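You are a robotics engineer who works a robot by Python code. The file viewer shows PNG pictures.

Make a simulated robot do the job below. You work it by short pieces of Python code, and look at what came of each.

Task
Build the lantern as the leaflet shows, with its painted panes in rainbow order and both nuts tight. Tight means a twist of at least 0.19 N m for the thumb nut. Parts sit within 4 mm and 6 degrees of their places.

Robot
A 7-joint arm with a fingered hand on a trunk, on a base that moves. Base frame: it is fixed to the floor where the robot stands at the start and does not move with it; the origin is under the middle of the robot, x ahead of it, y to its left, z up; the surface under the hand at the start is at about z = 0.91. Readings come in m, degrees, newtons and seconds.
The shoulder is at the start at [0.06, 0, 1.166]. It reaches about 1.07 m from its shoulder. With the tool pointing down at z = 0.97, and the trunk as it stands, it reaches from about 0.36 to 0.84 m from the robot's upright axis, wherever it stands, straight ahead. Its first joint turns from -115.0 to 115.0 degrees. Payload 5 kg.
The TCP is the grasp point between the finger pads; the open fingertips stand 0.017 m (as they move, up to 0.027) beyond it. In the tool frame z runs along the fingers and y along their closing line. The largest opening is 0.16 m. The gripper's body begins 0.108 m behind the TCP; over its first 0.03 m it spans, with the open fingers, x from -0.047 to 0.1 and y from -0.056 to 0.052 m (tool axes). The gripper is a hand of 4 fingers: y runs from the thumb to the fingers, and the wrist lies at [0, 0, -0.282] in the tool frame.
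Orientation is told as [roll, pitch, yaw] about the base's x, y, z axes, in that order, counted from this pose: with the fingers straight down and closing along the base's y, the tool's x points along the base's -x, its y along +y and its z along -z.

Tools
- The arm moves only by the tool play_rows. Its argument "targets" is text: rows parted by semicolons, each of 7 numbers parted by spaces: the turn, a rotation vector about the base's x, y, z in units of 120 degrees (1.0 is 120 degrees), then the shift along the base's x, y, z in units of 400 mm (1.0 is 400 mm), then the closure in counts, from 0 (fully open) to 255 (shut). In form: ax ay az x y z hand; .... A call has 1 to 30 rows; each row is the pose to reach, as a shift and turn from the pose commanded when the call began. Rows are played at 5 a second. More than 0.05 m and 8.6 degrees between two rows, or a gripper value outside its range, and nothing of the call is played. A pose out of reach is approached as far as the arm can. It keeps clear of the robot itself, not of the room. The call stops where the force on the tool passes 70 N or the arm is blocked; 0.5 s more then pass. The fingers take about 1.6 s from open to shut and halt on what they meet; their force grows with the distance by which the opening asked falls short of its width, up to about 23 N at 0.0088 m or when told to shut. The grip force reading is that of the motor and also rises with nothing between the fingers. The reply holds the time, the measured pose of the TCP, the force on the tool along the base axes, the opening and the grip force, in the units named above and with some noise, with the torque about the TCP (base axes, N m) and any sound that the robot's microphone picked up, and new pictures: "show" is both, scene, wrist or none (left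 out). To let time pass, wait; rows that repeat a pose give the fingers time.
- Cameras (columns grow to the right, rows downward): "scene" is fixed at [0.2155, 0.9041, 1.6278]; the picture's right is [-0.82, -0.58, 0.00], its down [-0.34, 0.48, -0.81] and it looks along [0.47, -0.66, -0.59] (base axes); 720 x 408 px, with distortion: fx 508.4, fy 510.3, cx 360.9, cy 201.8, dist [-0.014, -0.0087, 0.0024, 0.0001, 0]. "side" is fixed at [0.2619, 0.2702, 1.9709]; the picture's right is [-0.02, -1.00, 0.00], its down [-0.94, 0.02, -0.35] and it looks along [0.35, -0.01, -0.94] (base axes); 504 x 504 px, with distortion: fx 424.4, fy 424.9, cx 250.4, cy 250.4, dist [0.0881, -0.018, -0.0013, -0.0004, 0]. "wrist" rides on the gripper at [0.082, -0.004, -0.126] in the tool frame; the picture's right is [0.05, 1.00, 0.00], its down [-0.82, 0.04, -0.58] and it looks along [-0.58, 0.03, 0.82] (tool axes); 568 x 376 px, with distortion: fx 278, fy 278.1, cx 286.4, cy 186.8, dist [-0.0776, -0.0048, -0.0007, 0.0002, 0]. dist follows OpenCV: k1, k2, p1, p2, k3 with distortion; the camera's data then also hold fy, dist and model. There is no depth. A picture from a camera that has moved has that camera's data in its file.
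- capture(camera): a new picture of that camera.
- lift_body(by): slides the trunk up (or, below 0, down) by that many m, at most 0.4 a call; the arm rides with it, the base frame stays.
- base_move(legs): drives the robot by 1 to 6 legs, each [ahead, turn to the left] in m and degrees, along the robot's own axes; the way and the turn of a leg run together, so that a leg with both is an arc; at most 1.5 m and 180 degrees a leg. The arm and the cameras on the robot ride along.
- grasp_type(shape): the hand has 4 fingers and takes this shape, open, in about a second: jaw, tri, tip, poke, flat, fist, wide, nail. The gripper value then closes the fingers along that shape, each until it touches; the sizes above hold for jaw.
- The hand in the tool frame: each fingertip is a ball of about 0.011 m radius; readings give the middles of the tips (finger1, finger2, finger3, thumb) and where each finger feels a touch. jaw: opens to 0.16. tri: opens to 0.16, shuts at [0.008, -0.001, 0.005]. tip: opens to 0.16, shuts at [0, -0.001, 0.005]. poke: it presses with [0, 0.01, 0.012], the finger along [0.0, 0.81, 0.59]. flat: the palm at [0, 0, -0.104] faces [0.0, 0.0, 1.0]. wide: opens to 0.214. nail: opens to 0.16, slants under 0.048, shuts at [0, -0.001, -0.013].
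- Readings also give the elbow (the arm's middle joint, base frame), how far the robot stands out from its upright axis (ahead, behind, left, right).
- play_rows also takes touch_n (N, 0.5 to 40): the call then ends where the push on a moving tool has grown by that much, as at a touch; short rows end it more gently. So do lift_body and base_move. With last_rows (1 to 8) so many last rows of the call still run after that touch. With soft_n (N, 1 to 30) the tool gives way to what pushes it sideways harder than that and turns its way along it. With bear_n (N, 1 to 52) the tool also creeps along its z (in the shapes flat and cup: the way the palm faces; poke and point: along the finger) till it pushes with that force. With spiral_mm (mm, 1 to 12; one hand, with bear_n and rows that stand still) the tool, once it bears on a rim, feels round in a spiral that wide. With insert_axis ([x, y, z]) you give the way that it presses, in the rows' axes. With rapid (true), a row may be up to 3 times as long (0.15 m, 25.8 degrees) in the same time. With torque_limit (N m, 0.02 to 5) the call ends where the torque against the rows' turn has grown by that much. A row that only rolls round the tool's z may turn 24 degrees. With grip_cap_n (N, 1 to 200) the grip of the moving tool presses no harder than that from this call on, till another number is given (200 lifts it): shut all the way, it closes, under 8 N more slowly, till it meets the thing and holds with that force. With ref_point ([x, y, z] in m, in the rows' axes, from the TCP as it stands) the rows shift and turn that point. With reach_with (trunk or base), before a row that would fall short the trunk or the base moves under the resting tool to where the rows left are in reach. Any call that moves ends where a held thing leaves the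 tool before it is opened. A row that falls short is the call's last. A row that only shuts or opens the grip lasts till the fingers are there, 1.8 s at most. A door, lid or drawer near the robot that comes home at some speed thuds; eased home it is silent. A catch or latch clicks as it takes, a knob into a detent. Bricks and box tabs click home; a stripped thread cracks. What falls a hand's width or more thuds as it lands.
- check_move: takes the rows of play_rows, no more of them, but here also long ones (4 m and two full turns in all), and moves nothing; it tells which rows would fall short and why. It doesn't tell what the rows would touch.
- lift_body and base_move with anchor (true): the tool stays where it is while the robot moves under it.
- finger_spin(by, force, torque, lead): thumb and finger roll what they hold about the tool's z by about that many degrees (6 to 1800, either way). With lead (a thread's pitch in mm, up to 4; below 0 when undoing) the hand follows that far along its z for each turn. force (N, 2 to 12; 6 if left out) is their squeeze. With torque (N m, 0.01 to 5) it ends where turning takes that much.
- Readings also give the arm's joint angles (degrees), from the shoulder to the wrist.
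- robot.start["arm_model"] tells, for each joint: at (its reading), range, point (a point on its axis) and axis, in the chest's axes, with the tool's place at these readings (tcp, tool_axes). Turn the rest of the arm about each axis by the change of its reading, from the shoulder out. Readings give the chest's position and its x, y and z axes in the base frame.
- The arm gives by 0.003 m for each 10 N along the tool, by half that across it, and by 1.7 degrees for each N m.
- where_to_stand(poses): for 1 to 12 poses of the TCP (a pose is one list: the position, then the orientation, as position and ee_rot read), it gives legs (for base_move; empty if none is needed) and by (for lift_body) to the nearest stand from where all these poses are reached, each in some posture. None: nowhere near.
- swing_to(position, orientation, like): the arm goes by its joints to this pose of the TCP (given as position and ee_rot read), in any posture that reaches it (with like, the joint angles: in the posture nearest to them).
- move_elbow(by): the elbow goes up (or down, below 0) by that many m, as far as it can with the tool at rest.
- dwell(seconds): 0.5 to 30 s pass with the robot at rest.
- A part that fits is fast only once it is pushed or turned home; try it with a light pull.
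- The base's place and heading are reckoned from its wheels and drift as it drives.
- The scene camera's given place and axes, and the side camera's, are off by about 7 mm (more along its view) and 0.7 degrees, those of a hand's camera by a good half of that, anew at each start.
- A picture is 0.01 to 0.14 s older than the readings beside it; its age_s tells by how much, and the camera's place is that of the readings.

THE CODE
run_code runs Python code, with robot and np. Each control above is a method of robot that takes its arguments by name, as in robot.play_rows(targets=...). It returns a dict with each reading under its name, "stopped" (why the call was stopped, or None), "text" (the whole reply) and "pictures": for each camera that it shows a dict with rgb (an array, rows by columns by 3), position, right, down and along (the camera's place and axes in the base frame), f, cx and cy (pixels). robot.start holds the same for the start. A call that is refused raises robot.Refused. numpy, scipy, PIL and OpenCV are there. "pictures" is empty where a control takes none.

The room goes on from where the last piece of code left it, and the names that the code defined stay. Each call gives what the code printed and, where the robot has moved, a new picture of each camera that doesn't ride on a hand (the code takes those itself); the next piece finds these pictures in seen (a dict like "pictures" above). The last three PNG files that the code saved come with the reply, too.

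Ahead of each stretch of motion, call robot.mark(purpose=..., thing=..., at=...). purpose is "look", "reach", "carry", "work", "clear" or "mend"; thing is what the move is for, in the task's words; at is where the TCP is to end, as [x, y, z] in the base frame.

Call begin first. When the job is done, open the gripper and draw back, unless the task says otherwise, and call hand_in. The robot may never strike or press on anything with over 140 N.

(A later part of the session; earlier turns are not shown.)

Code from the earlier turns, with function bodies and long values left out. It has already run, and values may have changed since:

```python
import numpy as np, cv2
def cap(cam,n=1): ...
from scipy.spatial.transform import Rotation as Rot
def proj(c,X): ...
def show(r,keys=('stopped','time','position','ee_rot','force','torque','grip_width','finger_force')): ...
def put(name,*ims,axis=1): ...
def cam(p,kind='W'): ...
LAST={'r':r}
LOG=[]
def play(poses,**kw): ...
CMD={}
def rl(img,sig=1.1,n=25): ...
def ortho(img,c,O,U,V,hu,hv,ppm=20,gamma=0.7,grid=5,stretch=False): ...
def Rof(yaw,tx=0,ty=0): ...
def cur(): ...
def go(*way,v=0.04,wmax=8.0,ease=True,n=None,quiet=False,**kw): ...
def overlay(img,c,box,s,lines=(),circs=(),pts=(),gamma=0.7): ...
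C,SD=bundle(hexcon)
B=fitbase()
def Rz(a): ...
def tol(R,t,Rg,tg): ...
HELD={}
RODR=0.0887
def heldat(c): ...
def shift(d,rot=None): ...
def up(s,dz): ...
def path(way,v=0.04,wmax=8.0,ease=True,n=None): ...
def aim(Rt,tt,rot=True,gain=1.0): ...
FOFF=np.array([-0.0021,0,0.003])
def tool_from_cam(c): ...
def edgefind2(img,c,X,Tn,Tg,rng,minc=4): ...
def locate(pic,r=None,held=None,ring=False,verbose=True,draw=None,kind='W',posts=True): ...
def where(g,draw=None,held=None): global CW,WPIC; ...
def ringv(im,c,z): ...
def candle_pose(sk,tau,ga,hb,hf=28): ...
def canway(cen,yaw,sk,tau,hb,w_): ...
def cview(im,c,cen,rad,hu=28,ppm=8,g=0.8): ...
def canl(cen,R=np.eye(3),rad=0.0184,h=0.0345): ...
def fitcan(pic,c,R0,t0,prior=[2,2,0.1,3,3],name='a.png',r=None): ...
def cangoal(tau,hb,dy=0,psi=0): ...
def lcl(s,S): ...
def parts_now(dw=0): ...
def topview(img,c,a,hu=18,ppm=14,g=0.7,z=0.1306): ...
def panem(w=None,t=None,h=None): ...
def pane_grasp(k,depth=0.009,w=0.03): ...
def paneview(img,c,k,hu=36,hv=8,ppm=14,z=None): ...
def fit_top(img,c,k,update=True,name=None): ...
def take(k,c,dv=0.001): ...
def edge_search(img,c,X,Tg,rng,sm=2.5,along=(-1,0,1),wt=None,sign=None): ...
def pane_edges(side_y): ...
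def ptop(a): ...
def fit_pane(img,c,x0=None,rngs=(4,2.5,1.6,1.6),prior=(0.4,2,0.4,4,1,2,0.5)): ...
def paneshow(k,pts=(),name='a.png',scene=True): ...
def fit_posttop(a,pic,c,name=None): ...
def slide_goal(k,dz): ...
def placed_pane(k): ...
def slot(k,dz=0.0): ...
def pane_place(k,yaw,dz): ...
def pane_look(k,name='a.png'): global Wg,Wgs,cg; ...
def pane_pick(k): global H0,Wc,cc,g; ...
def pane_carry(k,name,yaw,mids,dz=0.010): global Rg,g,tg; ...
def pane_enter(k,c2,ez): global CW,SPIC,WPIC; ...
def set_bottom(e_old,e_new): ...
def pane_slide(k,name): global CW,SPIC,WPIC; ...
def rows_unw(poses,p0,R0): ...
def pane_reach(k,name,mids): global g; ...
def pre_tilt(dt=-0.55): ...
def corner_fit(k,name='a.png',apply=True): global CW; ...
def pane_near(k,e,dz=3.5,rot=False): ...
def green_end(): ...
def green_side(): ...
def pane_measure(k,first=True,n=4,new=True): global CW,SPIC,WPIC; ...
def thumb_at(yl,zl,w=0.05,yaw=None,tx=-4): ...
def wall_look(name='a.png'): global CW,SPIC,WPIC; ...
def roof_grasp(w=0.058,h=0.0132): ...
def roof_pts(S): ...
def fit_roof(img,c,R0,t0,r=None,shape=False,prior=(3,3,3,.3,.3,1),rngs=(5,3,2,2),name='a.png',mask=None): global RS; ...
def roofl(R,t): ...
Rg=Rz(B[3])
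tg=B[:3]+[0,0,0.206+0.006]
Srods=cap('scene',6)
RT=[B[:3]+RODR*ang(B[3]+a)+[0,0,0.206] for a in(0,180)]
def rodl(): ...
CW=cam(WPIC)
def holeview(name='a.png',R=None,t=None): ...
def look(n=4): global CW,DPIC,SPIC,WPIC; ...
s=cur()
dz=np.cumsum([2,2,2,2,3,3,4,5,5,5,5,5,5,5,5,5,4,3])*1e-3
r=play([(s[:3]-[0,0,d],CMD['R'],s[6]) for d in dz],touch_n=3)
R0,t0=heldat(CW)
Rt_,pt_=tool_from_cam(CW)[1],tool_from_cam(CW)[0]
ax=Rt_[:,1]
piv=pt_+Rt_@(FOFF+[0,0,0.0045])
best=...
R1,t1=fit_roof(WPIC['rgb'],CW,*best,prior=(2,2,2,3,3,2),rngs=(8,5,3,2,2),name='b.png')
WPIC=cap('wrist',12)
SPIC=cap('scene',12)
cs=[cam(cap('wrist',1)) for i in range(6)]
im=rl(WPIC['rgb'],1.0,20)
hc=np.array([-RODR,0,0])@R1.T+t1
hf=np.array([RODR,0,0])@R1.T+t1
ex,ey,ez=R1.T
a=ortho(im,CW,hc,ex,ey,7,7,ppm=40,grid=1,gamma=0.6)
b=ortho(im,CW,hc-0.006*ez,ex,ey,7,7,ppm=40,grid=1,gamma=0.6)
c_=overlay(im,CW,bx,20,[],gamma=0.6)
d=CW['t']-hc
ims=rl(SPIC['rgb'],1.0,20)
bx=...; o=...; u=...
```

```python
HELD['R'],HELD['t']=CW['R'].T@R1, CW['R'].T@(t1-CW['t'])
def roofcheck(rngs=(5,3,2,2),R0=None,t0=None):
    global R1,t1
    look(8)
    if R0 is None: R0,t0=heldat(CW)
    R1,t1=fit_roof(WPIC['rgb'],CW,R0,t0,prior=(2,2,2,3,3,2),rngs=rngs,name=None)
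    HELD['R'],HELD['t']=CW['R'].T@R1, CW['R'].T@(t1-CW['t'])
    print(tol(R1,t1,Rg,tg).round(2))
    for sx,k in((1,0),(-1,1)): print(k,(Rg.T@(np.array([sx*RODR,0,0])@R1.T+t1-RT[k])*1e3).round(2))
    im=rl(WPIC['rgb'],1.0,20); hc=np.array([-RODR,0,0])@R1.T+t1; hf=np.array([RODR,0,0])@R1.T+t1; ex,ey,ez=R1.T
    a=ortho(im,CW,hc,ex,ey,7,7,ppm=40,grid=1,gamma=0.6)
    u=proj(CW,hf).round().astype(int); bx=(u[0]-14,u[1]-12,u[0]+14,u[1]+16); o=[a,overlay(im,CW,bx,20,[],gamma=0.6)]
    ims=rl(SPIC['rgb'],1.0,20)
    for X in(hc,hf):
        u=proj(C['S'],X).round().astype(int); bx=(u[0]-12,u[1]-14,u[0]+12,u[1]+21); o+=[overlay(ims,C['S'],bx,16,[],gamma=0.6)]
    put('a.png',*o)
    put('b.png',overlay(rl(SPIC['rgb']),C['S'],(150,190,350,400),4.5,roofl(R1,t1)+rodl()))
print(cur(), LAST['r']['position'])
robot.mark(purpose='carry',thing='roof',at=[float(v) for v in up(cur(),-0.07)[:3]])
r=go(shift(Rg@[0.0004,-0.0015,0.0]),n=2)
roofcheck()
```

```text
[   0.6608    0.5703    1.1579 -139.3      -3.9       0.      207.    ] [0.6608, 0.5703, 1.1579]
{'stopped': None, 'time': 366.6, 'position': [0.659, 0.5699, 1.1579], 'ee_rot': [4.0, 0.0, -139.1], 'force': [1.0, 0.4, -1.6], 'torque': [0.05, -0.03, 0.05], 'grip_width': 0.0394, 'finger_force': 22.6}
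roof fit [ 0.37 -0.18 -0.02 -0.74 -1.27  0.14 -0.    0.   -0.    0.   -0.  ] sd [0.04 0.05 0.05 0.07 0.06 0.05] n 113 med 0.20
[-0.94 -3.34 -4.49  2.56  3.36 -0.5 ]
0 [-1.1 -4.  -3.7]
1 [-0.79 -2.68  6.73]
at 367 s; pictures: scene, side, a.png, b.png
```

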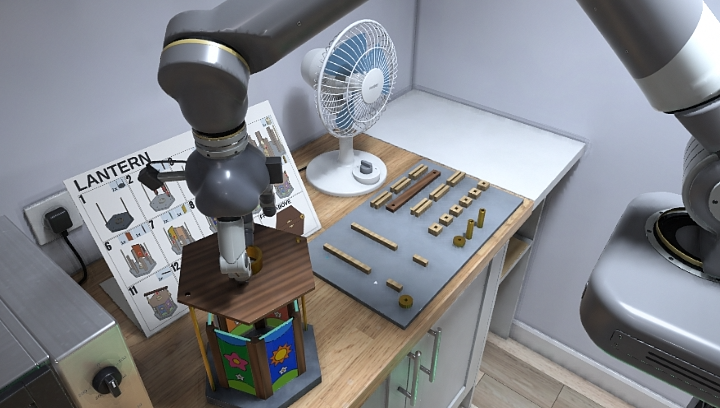

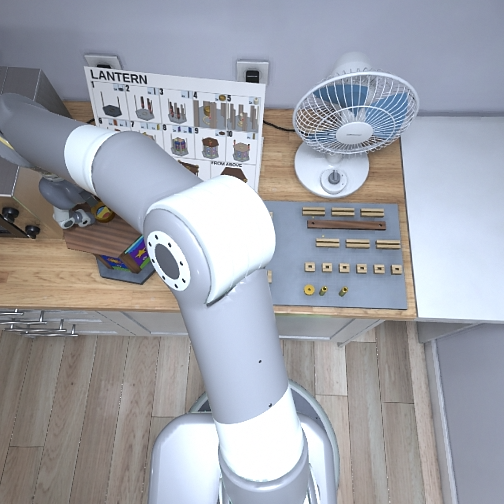

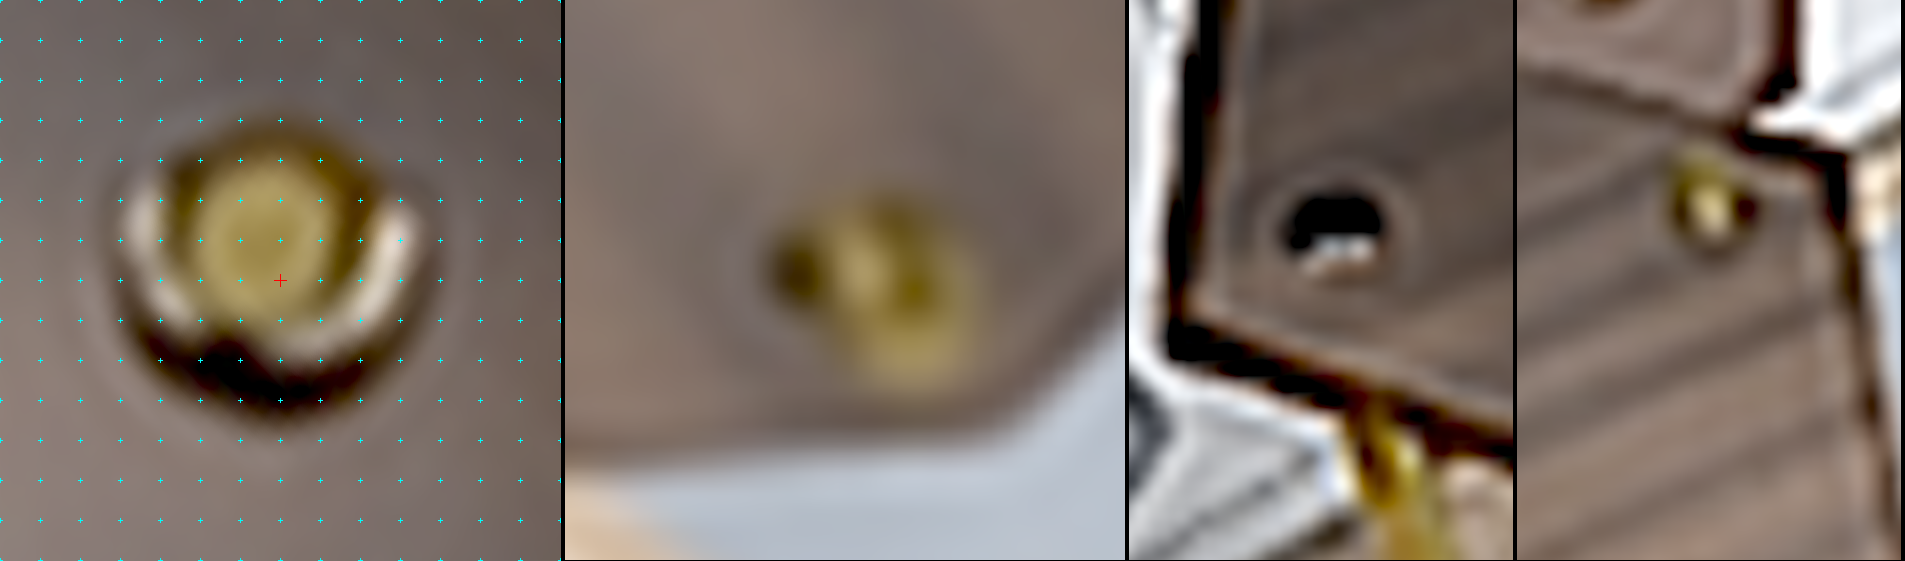

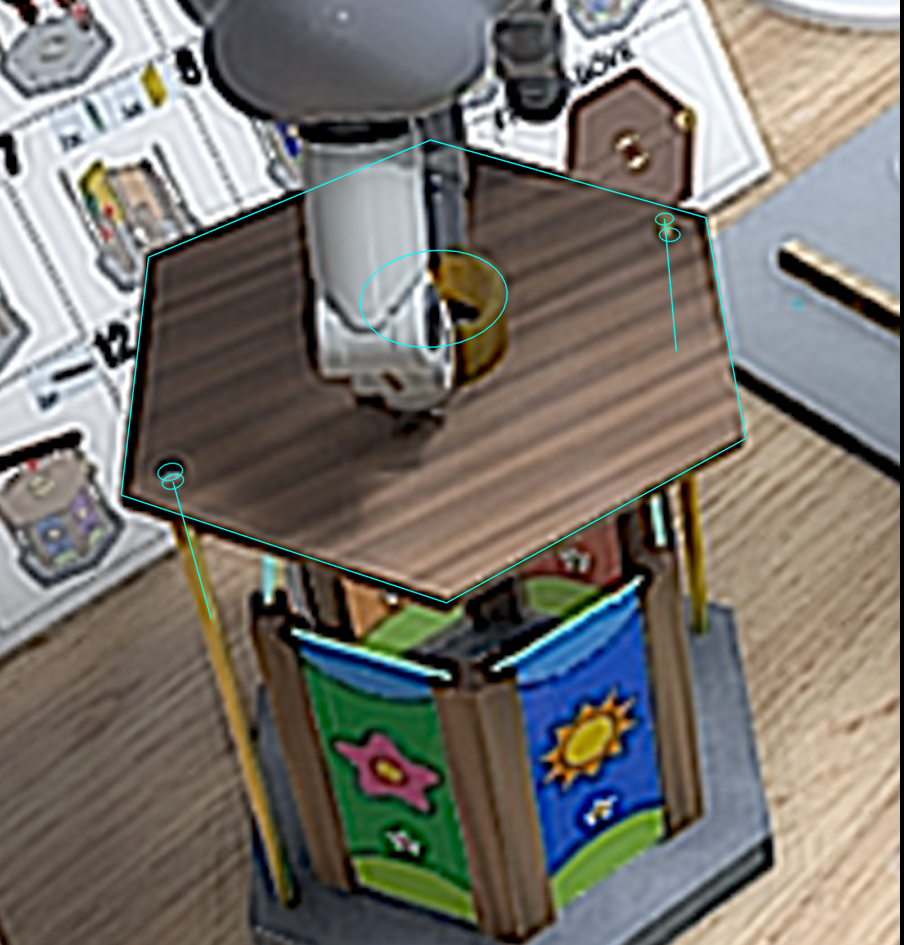

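```python
Rg2=Rz(B[3]-0.1); tg2=tg+Rg@[-0.00115,-0.0026,0]
g1=aim(Rg2,tg2+[0,0,-0.014]); print(g1-cur())
rows=path([cur(),g1],n=4)+[(g1[:3]-[0,0,d*1e-3],Rof(*g1[3:6]),g1[6]) for d in(4,9,14,19,24,28)]
r=play(rows,touch_n=3); show(r)
roofcheck()
```

```text
[ 0.002   0.0011 -0.0098  0.6878  0.0565 -4.2314  0.    ]
{'stopped': "stopped in row 5: the force on the tool changed by as much as was asked; the commanded pose now lies on the row's line, as far along as the tool got", 'time': 368.1, 'position': [0.662, 0.5732, 1.1487], 'ee_rot': [3.5, -4.2, -138.8], 'force': [-0.8, 0.7, -0.5], 'torque': [0.07, 0.0, 0.09], 'grip_width': 0.0394, 'finger_force': 22.8}
roof fit [ 0.01 -0.11 -0.01 -0.12  0.19 -0.37  0.    0.   -0.    0.   -0.  ] sd [0.05 0.05 0.06 0.07 0.06 0.05] n 118 med 0.25
[  0.96  -3.26 -13.51  -0.26   0.51  -0.71]
0 [ 0.95 -4.36 -8.3 ]
1 [ 0.97 -2.15 -6.73]
at 368 s; pictures: scene, side, a.png, b.png
```

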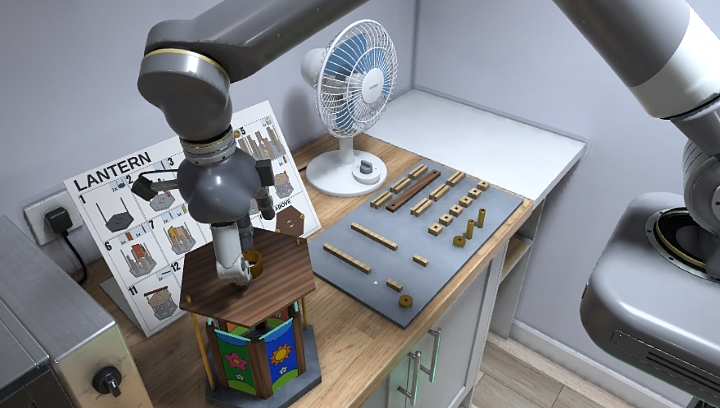

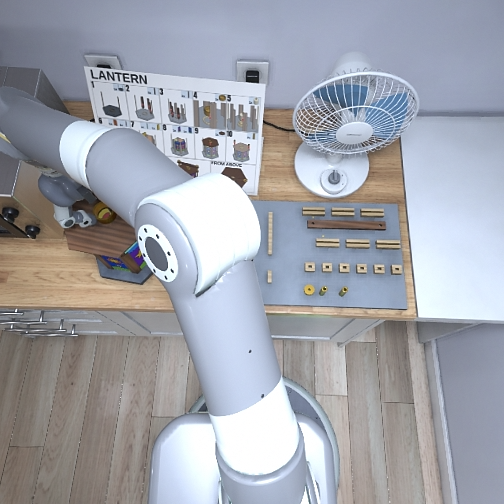

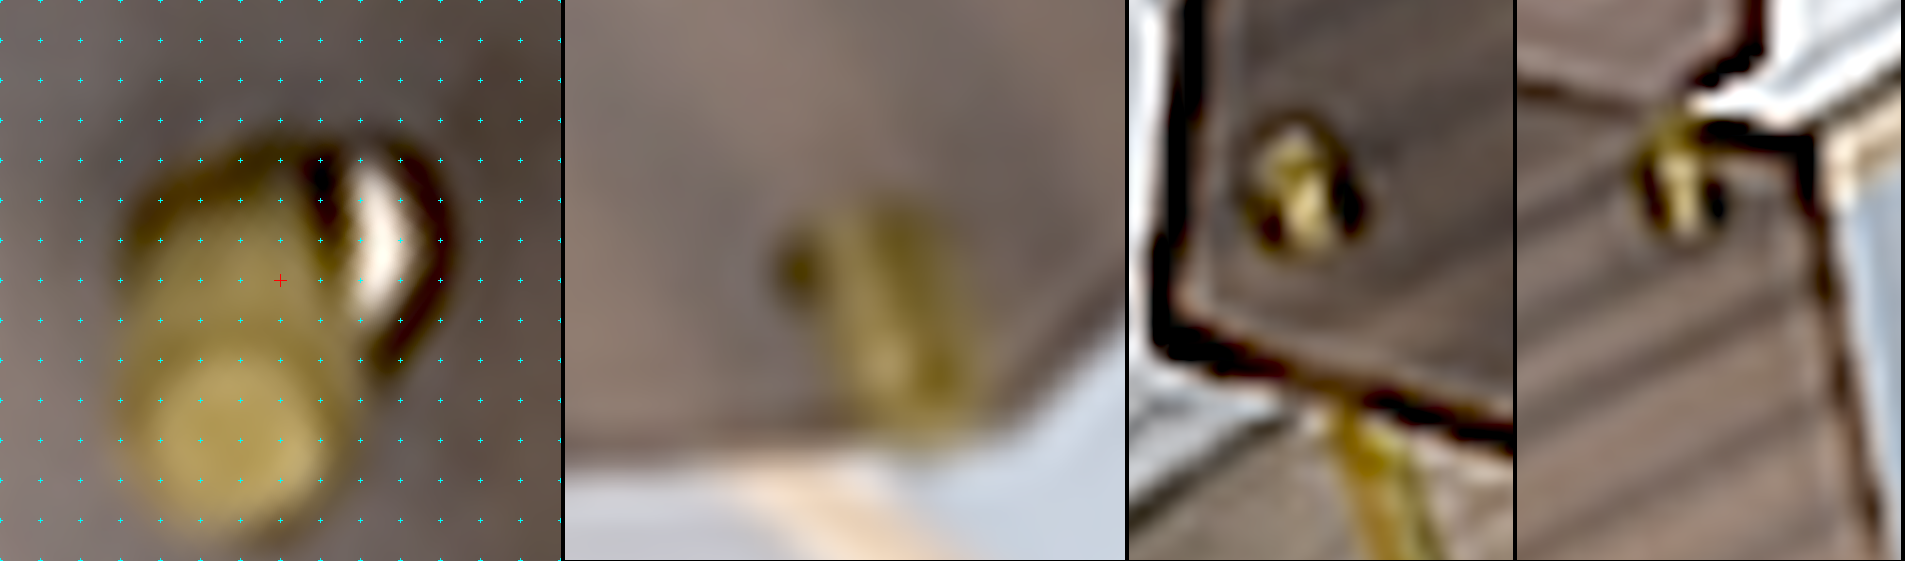

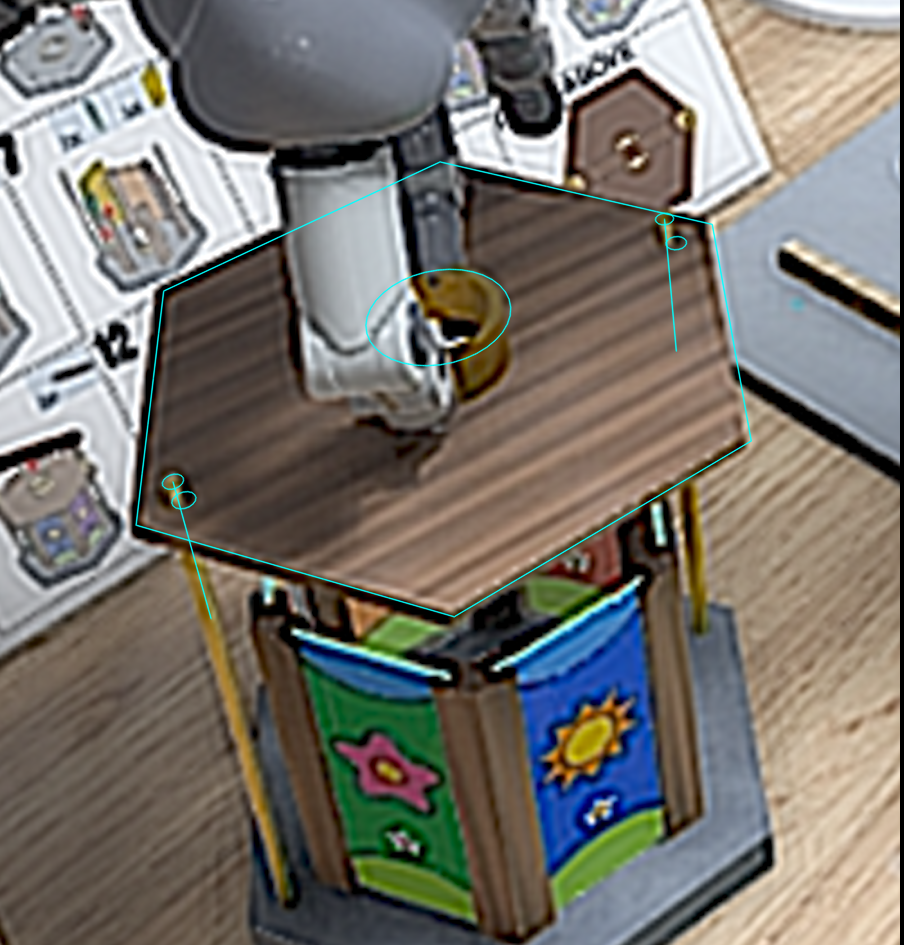

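```python
g1=shift(Rg@[-0.0009,0.0001,0]+[0,0,-0.005],[0.7,0,0]); 
rows=path([cur(),g1],n=2)+[(g1[:3]-[0,0,d*1e-3],Rof(*g1[3:6]),g1[6]) for d in(4,9,14,19,24,29,34,39,43,46)]
r=play(rows,touch_n=4); show(r)
roofcheck()
```

```text
{'stopped': "stopped in row 4: the force on the tool changed by as much as was asked; the commanded pose now lies on the row's line, as far along as the tool got", 'time': 369.4, 'position': [0.6612, 0.5717, 1.1459], 'ee_rot': [3.4, -4.6, -138.1], 'force': [-0.9, -0.2, -0.6], 'torque': [0.03, 0.0, 0.1], 'grip_width': 0.0394, 'finger_force': 22.9}
roof fit [-0.42  0.61  0.01  2.01  2.73 -0.21 -0.    0.   -0.    0.    0.  ] sd [0.05 0.05 0.05 0.07 0.06 0.06] n 105 med 0.21
[ -1.15  -1.06 -15.61   1.38   2.97  -0.2 ]
0 [ -1.27  -1.31 -14.21]
1 [-1.03 -0.8  -5.02]
at 369 s; pictures: scene, side, a.png, b.png
```

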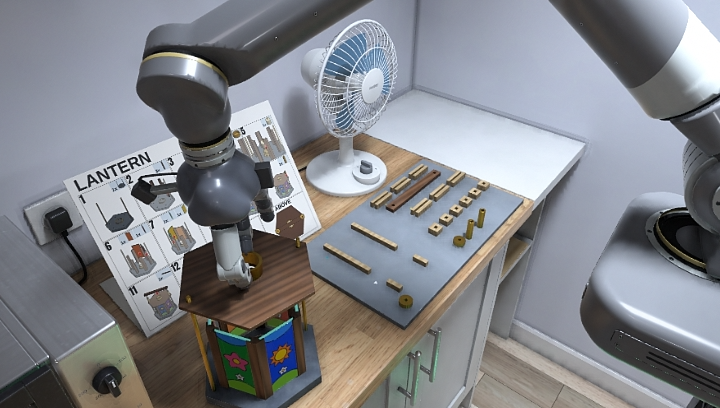

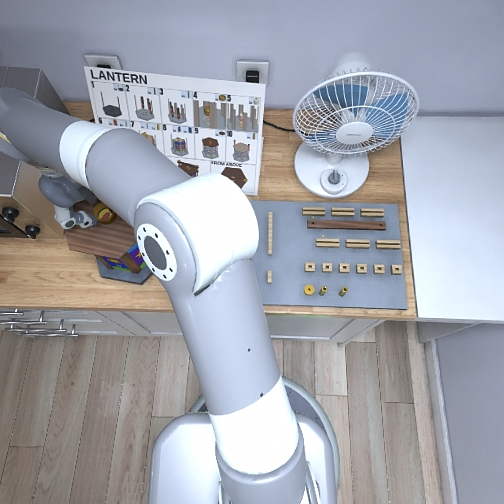

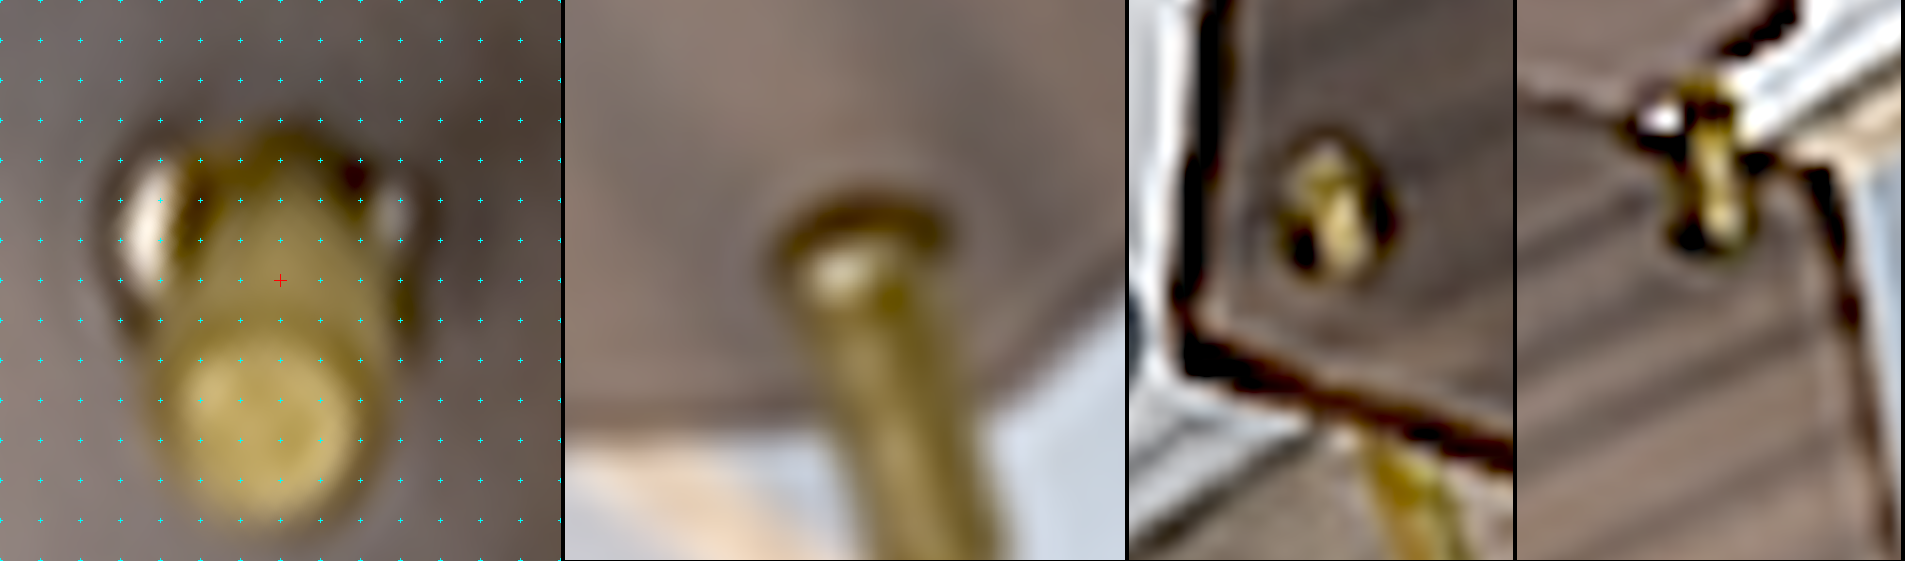

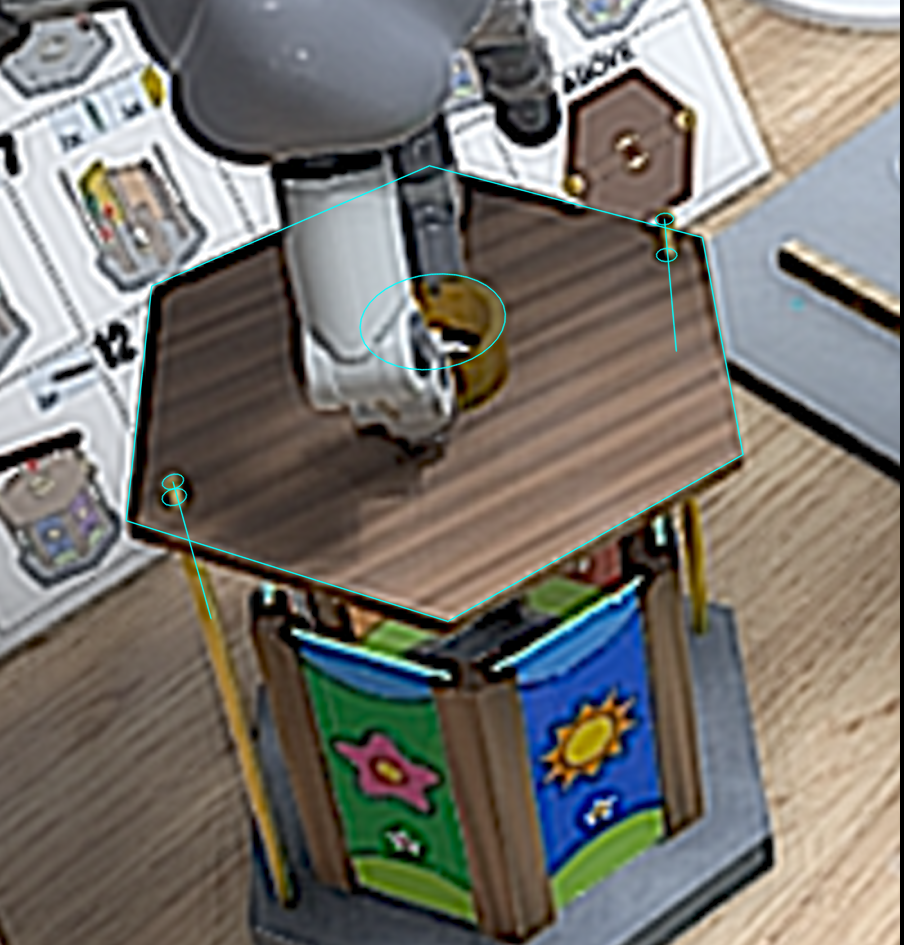

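```python
r=go(shift(Rg@[0.0006,-0.0014,0],[0.3,0,0]),n=2)
roofcheck()
```

```text
{'stopped': None, 'time': 370.0, 'position': [0.6608, 0.571, 1.1464], 'ee_rot': [3.4, -4.6, -138.2], 'force': [0.9, -1.0, -0.6], 'torque': [0.01, -0.06, 0.06], 'grip_width': 0.0394, 'finger_force': 23.2}
roof fit [-0.09  0.17  0.01  0.31  0.19 -0.27 -0.    0.   -0.    0.   -0.  ] sd [0.04 0.05 0.05 0.07 0.06 0.05] n 111 med 0.19
[ -0.97  -0.83 -17.3    1.8    3.25  -0.56]
0 [ -1.12  -1.62 -16.33]
1 [-0.82 -0.04 -6.26]
at 370 s; pictures: scene, side, a.png, b.png
```

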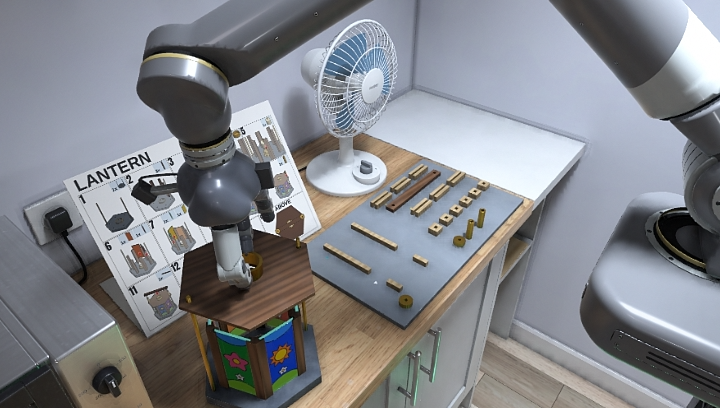

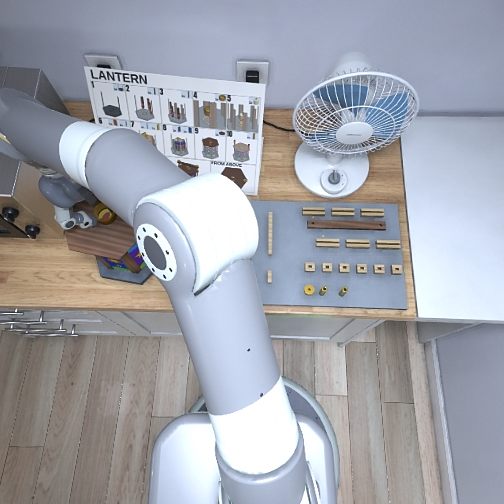

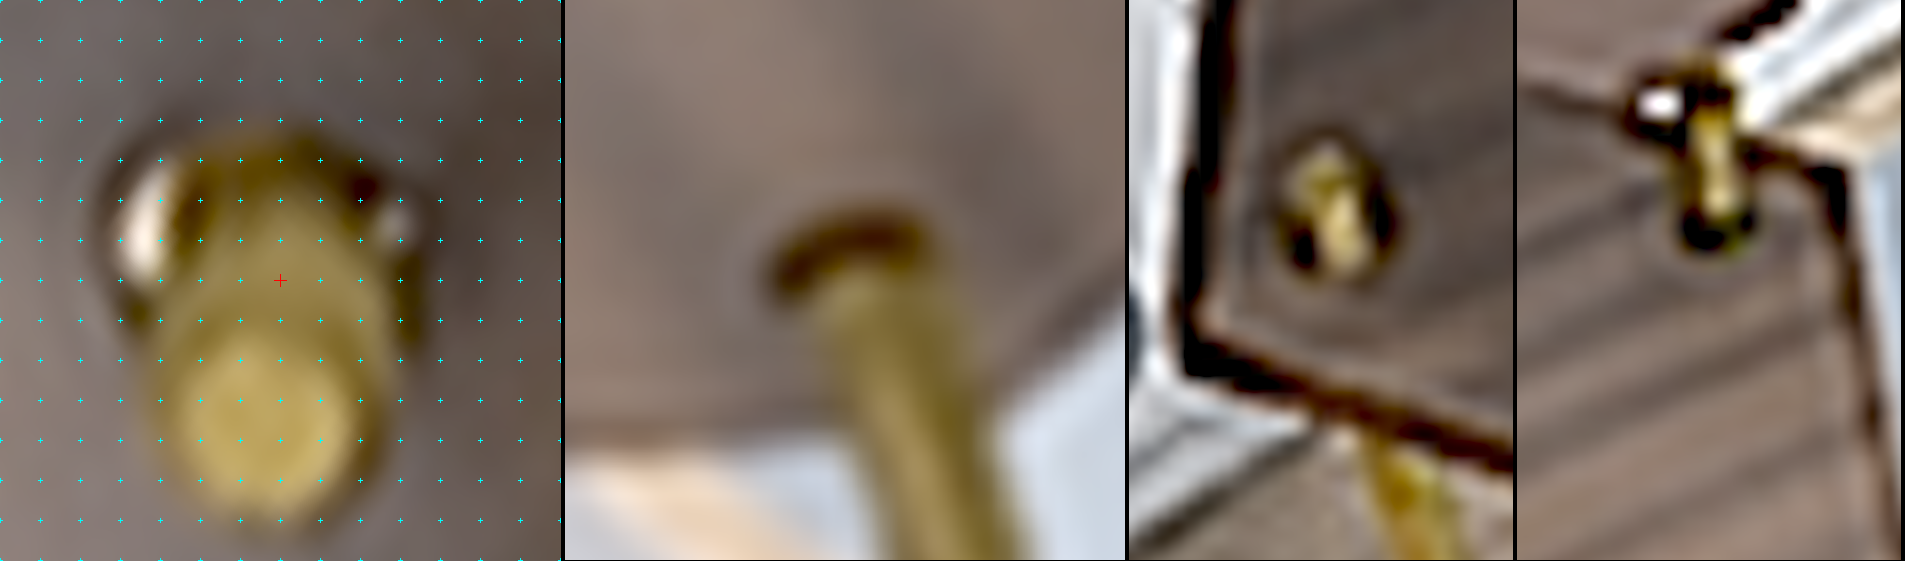

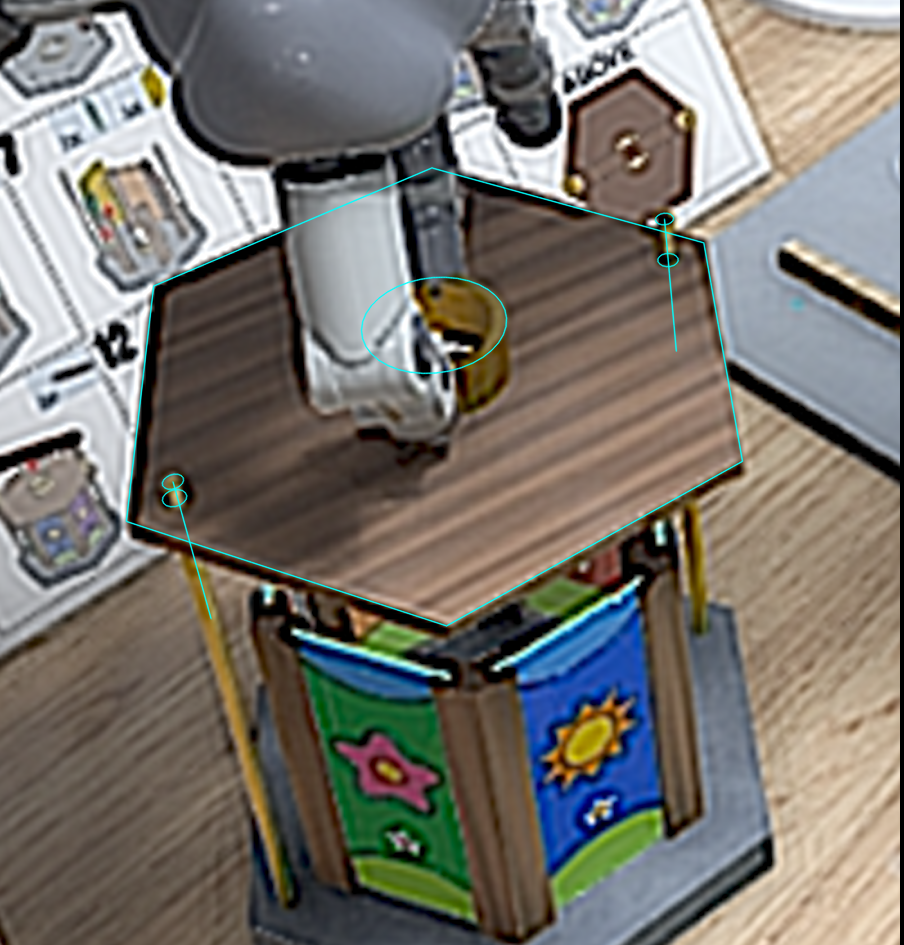

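```python
r=robot.dwell(seconds=1.0); print(r['text'][:330])
for l in LOG[-16:]: print(l['time'],l['position'],l['ee_rot'],l['force'],l['torque'])
print(cur())
```

```text
time: 371.0
position: [0.6606, 0.5713, 1.1459]
ee_rot: [3.7, -4.7, -138.2]
force: [1.0, -0.5, -2.8]
mean force: [0.74, -0.88, -1.06]
torque: [-0.01, -0.01, 0.1]
grip_width: 0.0394
finger_force: 23.1
shape: tip
fingertips: [[0.0308, 0.1021, 0.0012], [-0.0001, 0.0273, 0.0044], [-0.0296, 0.095, 0.0031], [-0.0001, -0.0314, 0.0036]]

340.1 [0.6153, 0.5233, 1.0834] [7.6, 0.4, -41.7] [-0.3, -1.1, -0.9] [-0.01, 0.0, 0.0]
341.7 [0.6153, 0.5232, 1.0837] [7.6, 0.4, -41.7] [-0.4, 0.2, 0.2] [0.01, -0.02, -0.02]
345.0 [0.6077, 0.5805, 1.0627] [4.0, -0.1, -102.2] [-0.3, 0.3, -1.2] [-0.03, -0.03, 0.01]
346.5 [0.6194, 0.5795, 1.0612] [3.8, 0.0, -102.2] [-0.1, 0.9, 0.4] [-0.03, 0.01, -0.03]
348.3 [0.6138, 0.5812, 1.0928] [4.0, -0.1, -102.2] [0.3, 0.2, -0.1] [-0.01, 0.0, 0.0]
351.4 [0.6933, 0.2477, 1.0451] [3.0, 0.2, -133.5] [0.0, 0.0, -1.0] [0.02, 0.0, 0.01]
354.6 [0.6891, 0.251, 0.9641] [3.1, 0.3, -133.4] [-0.5, 0.3, -0.2] [0.0, 0.0, -0.03]
356.7 [0.692, 0.2496, 0.9609] [3.1, 0.3, -133.4] [-0.4, 0.2, -0.2] [0.01, 0.01, -0.03]
358.6 [0.6915, 0.2493, 0.9875] [3.1, 0.4, -133.5] [-0.3, 0.1, -2.1] [-0.02, -0.03, -0.01]
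363.2 [0.6644, 0.5721, 1.1716] [3.0, 0.0, -139.7] [0.0, 0.1, -1.6] [0.01, -0.02, 0.0]
364.1 [0.6612, 0.5704, 1.1643] [3.5, -0.2, -139.6] [-0.6, 0.2, -0.1] [0.0, 0.03, -0.02]
365.7 [0.6608, 0.5703, 1.1579] [3.9, 0.0, -139.3] [0.2, -1.4, -0.3] [0.07, 0.01, -0.01]
366.6 [0.659, 0.5699, 1.1579] [4.0, 0.0, -139.1] [1.0, 0.4, -1.6] [0.05, -0.03, 0.05]
368.1 [0.662, 0.5732, 1.1487] [3.5, -4.2, -138.8] [-0.8, 0.7, -0.5] [0.07, 0.0, 0.09]
369.4 [0.6612, 0.5717, 1.1459] [3.4, -4.6, -138.1] [-0.9, -0.2, -0.6] [0.03, 0.0, 0.1]
370.0 [0.6608, 0.571, 1.1464] [3.4, -4.6, -138.2] [0.9, -1.0, -0.6] [0.01, -0.06, 0.06]
[   0.6597    0.5714    1.1459 -137.527    -3.389    -4.6081  207.    ]
at 371 s; pictures: scene, side
```

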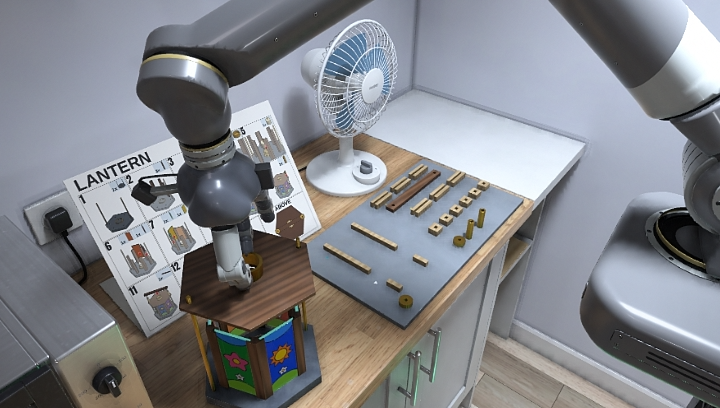

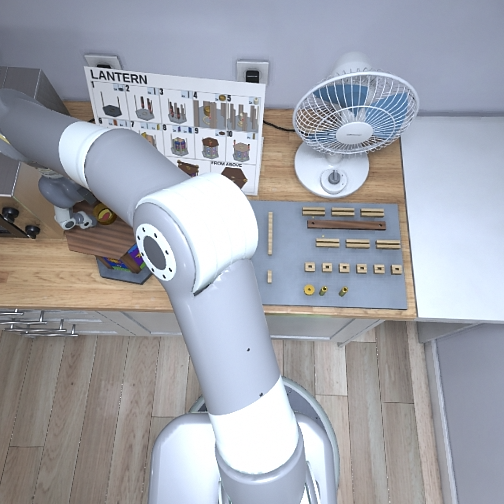

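```python
r=go(shift(Rg@[0.0006,0.0003,0],[1.0,0,0]),n=2)
roofcheck()
```

```text
{'stopped': None, 'time': 371.8, 'position': [0.6603, 0.5713, 1.1445], 'ee_rot': [3.6, -4.6, -137.2], 'force': [-0.2, -0.6, -1.5], 'torque': [0.03, 0.01, -0.01], 'grip_width': 0.0394, 'finger_force': 22.7}
roof fit [ 0.31 -0.39 -0.   -1.15 -1.46 -0.45 -0.    0.   -0.    0.    0.  ] sd [0.04 0.05 0.06 0.07 0.06 0.05] n 116 med 0.28
[  1.14  -1.53 -17.95   0.55   1.58   0.07]
0 [  1.1   -1.4  -14.39]
1 [ 1.17 -1.65 -9.51]
at 372 s; pictures: scene, side, a.png, b.png
```

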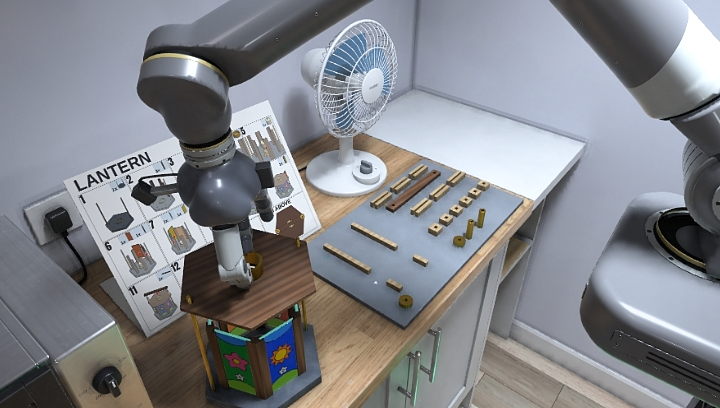

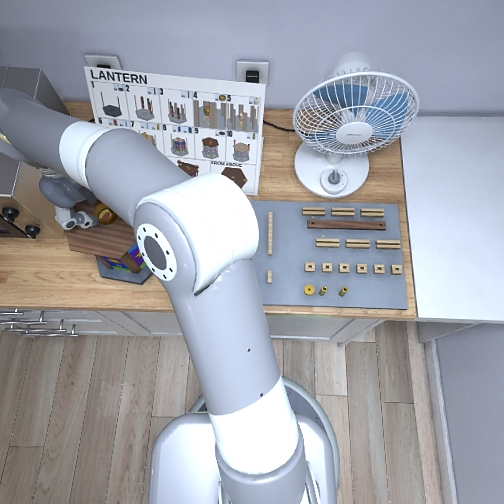

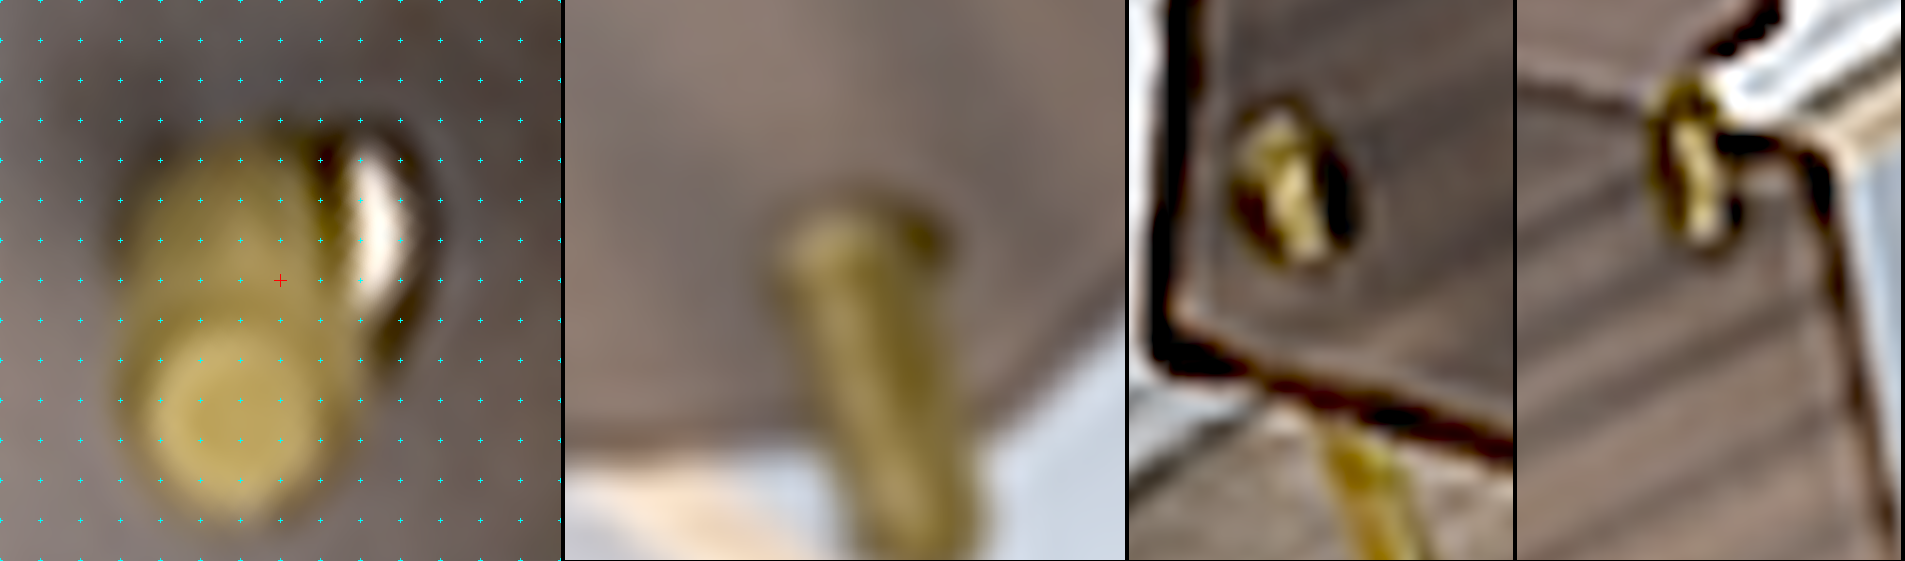

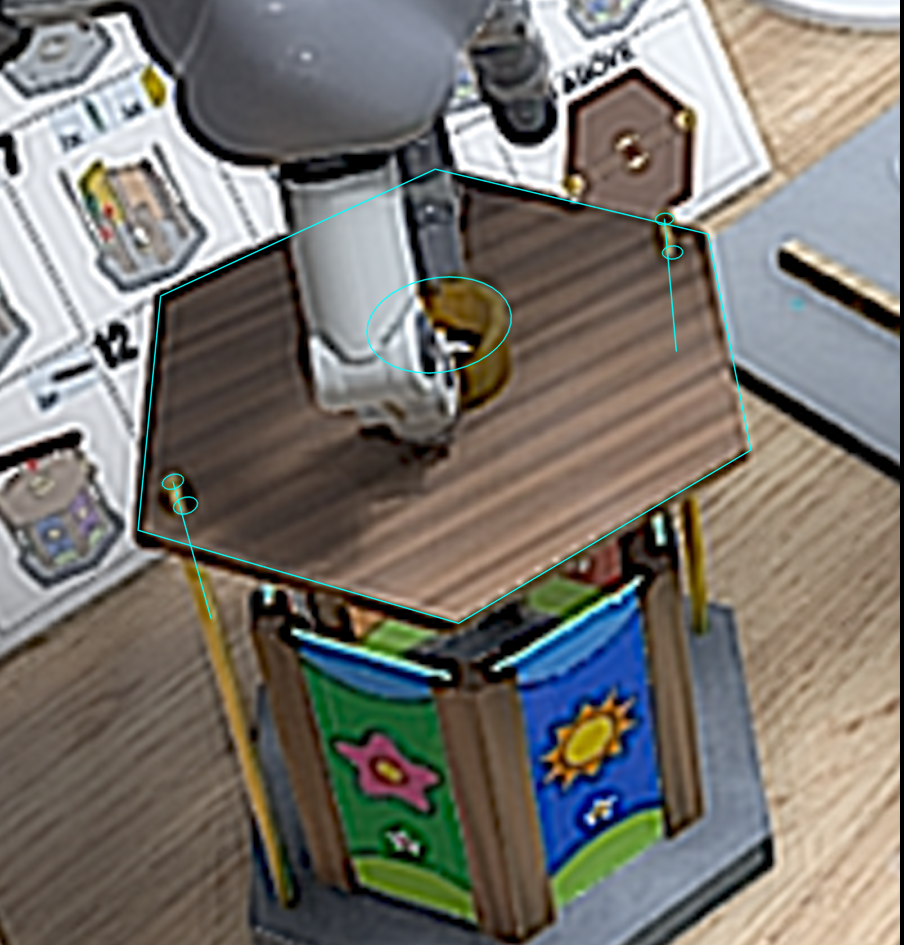

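```python
g1=shift(Rg@[-0.0006,0.0,0]+[0,0,-0.002])
rows=[(g1[:3]-[0,0,d*1e-3],Rof(*g1[3:6]),g1[6]) for d in(0,3,8,13,18,23,28,33,38,42,45)]
r=play(rows,touch_n=4); show(r)
roofcheck()
```

```text
{'stopped': None, 'time': 374.4, 'position': [0.6611, 0.5713, 1.0995], 'ee_rot': [3.6, -4.3, -137.0], 'force': [0.1, -0.9, -1.5], 'torque': [-0.01, 0.01, 0.01], 'grip_width': 0.0394, 'finger_force': 23.1}
roof fit [-0.   -0.06 -0.04  0.08 -0.12 -0.36 -0.    0.   -0.    0.    0.  ] sd [0.04 0.05 0.06 0.07 0.06 0.05] n 116 med 0.27
[  0.09  -1.43 -63.12   0.85   1.84  -0.11]
0 [  0.05  -1.58 -59.97]
1 [  0.14  -1.28 -54.28]
at 374 s; pictures: scene, side, a.png, b.png
```

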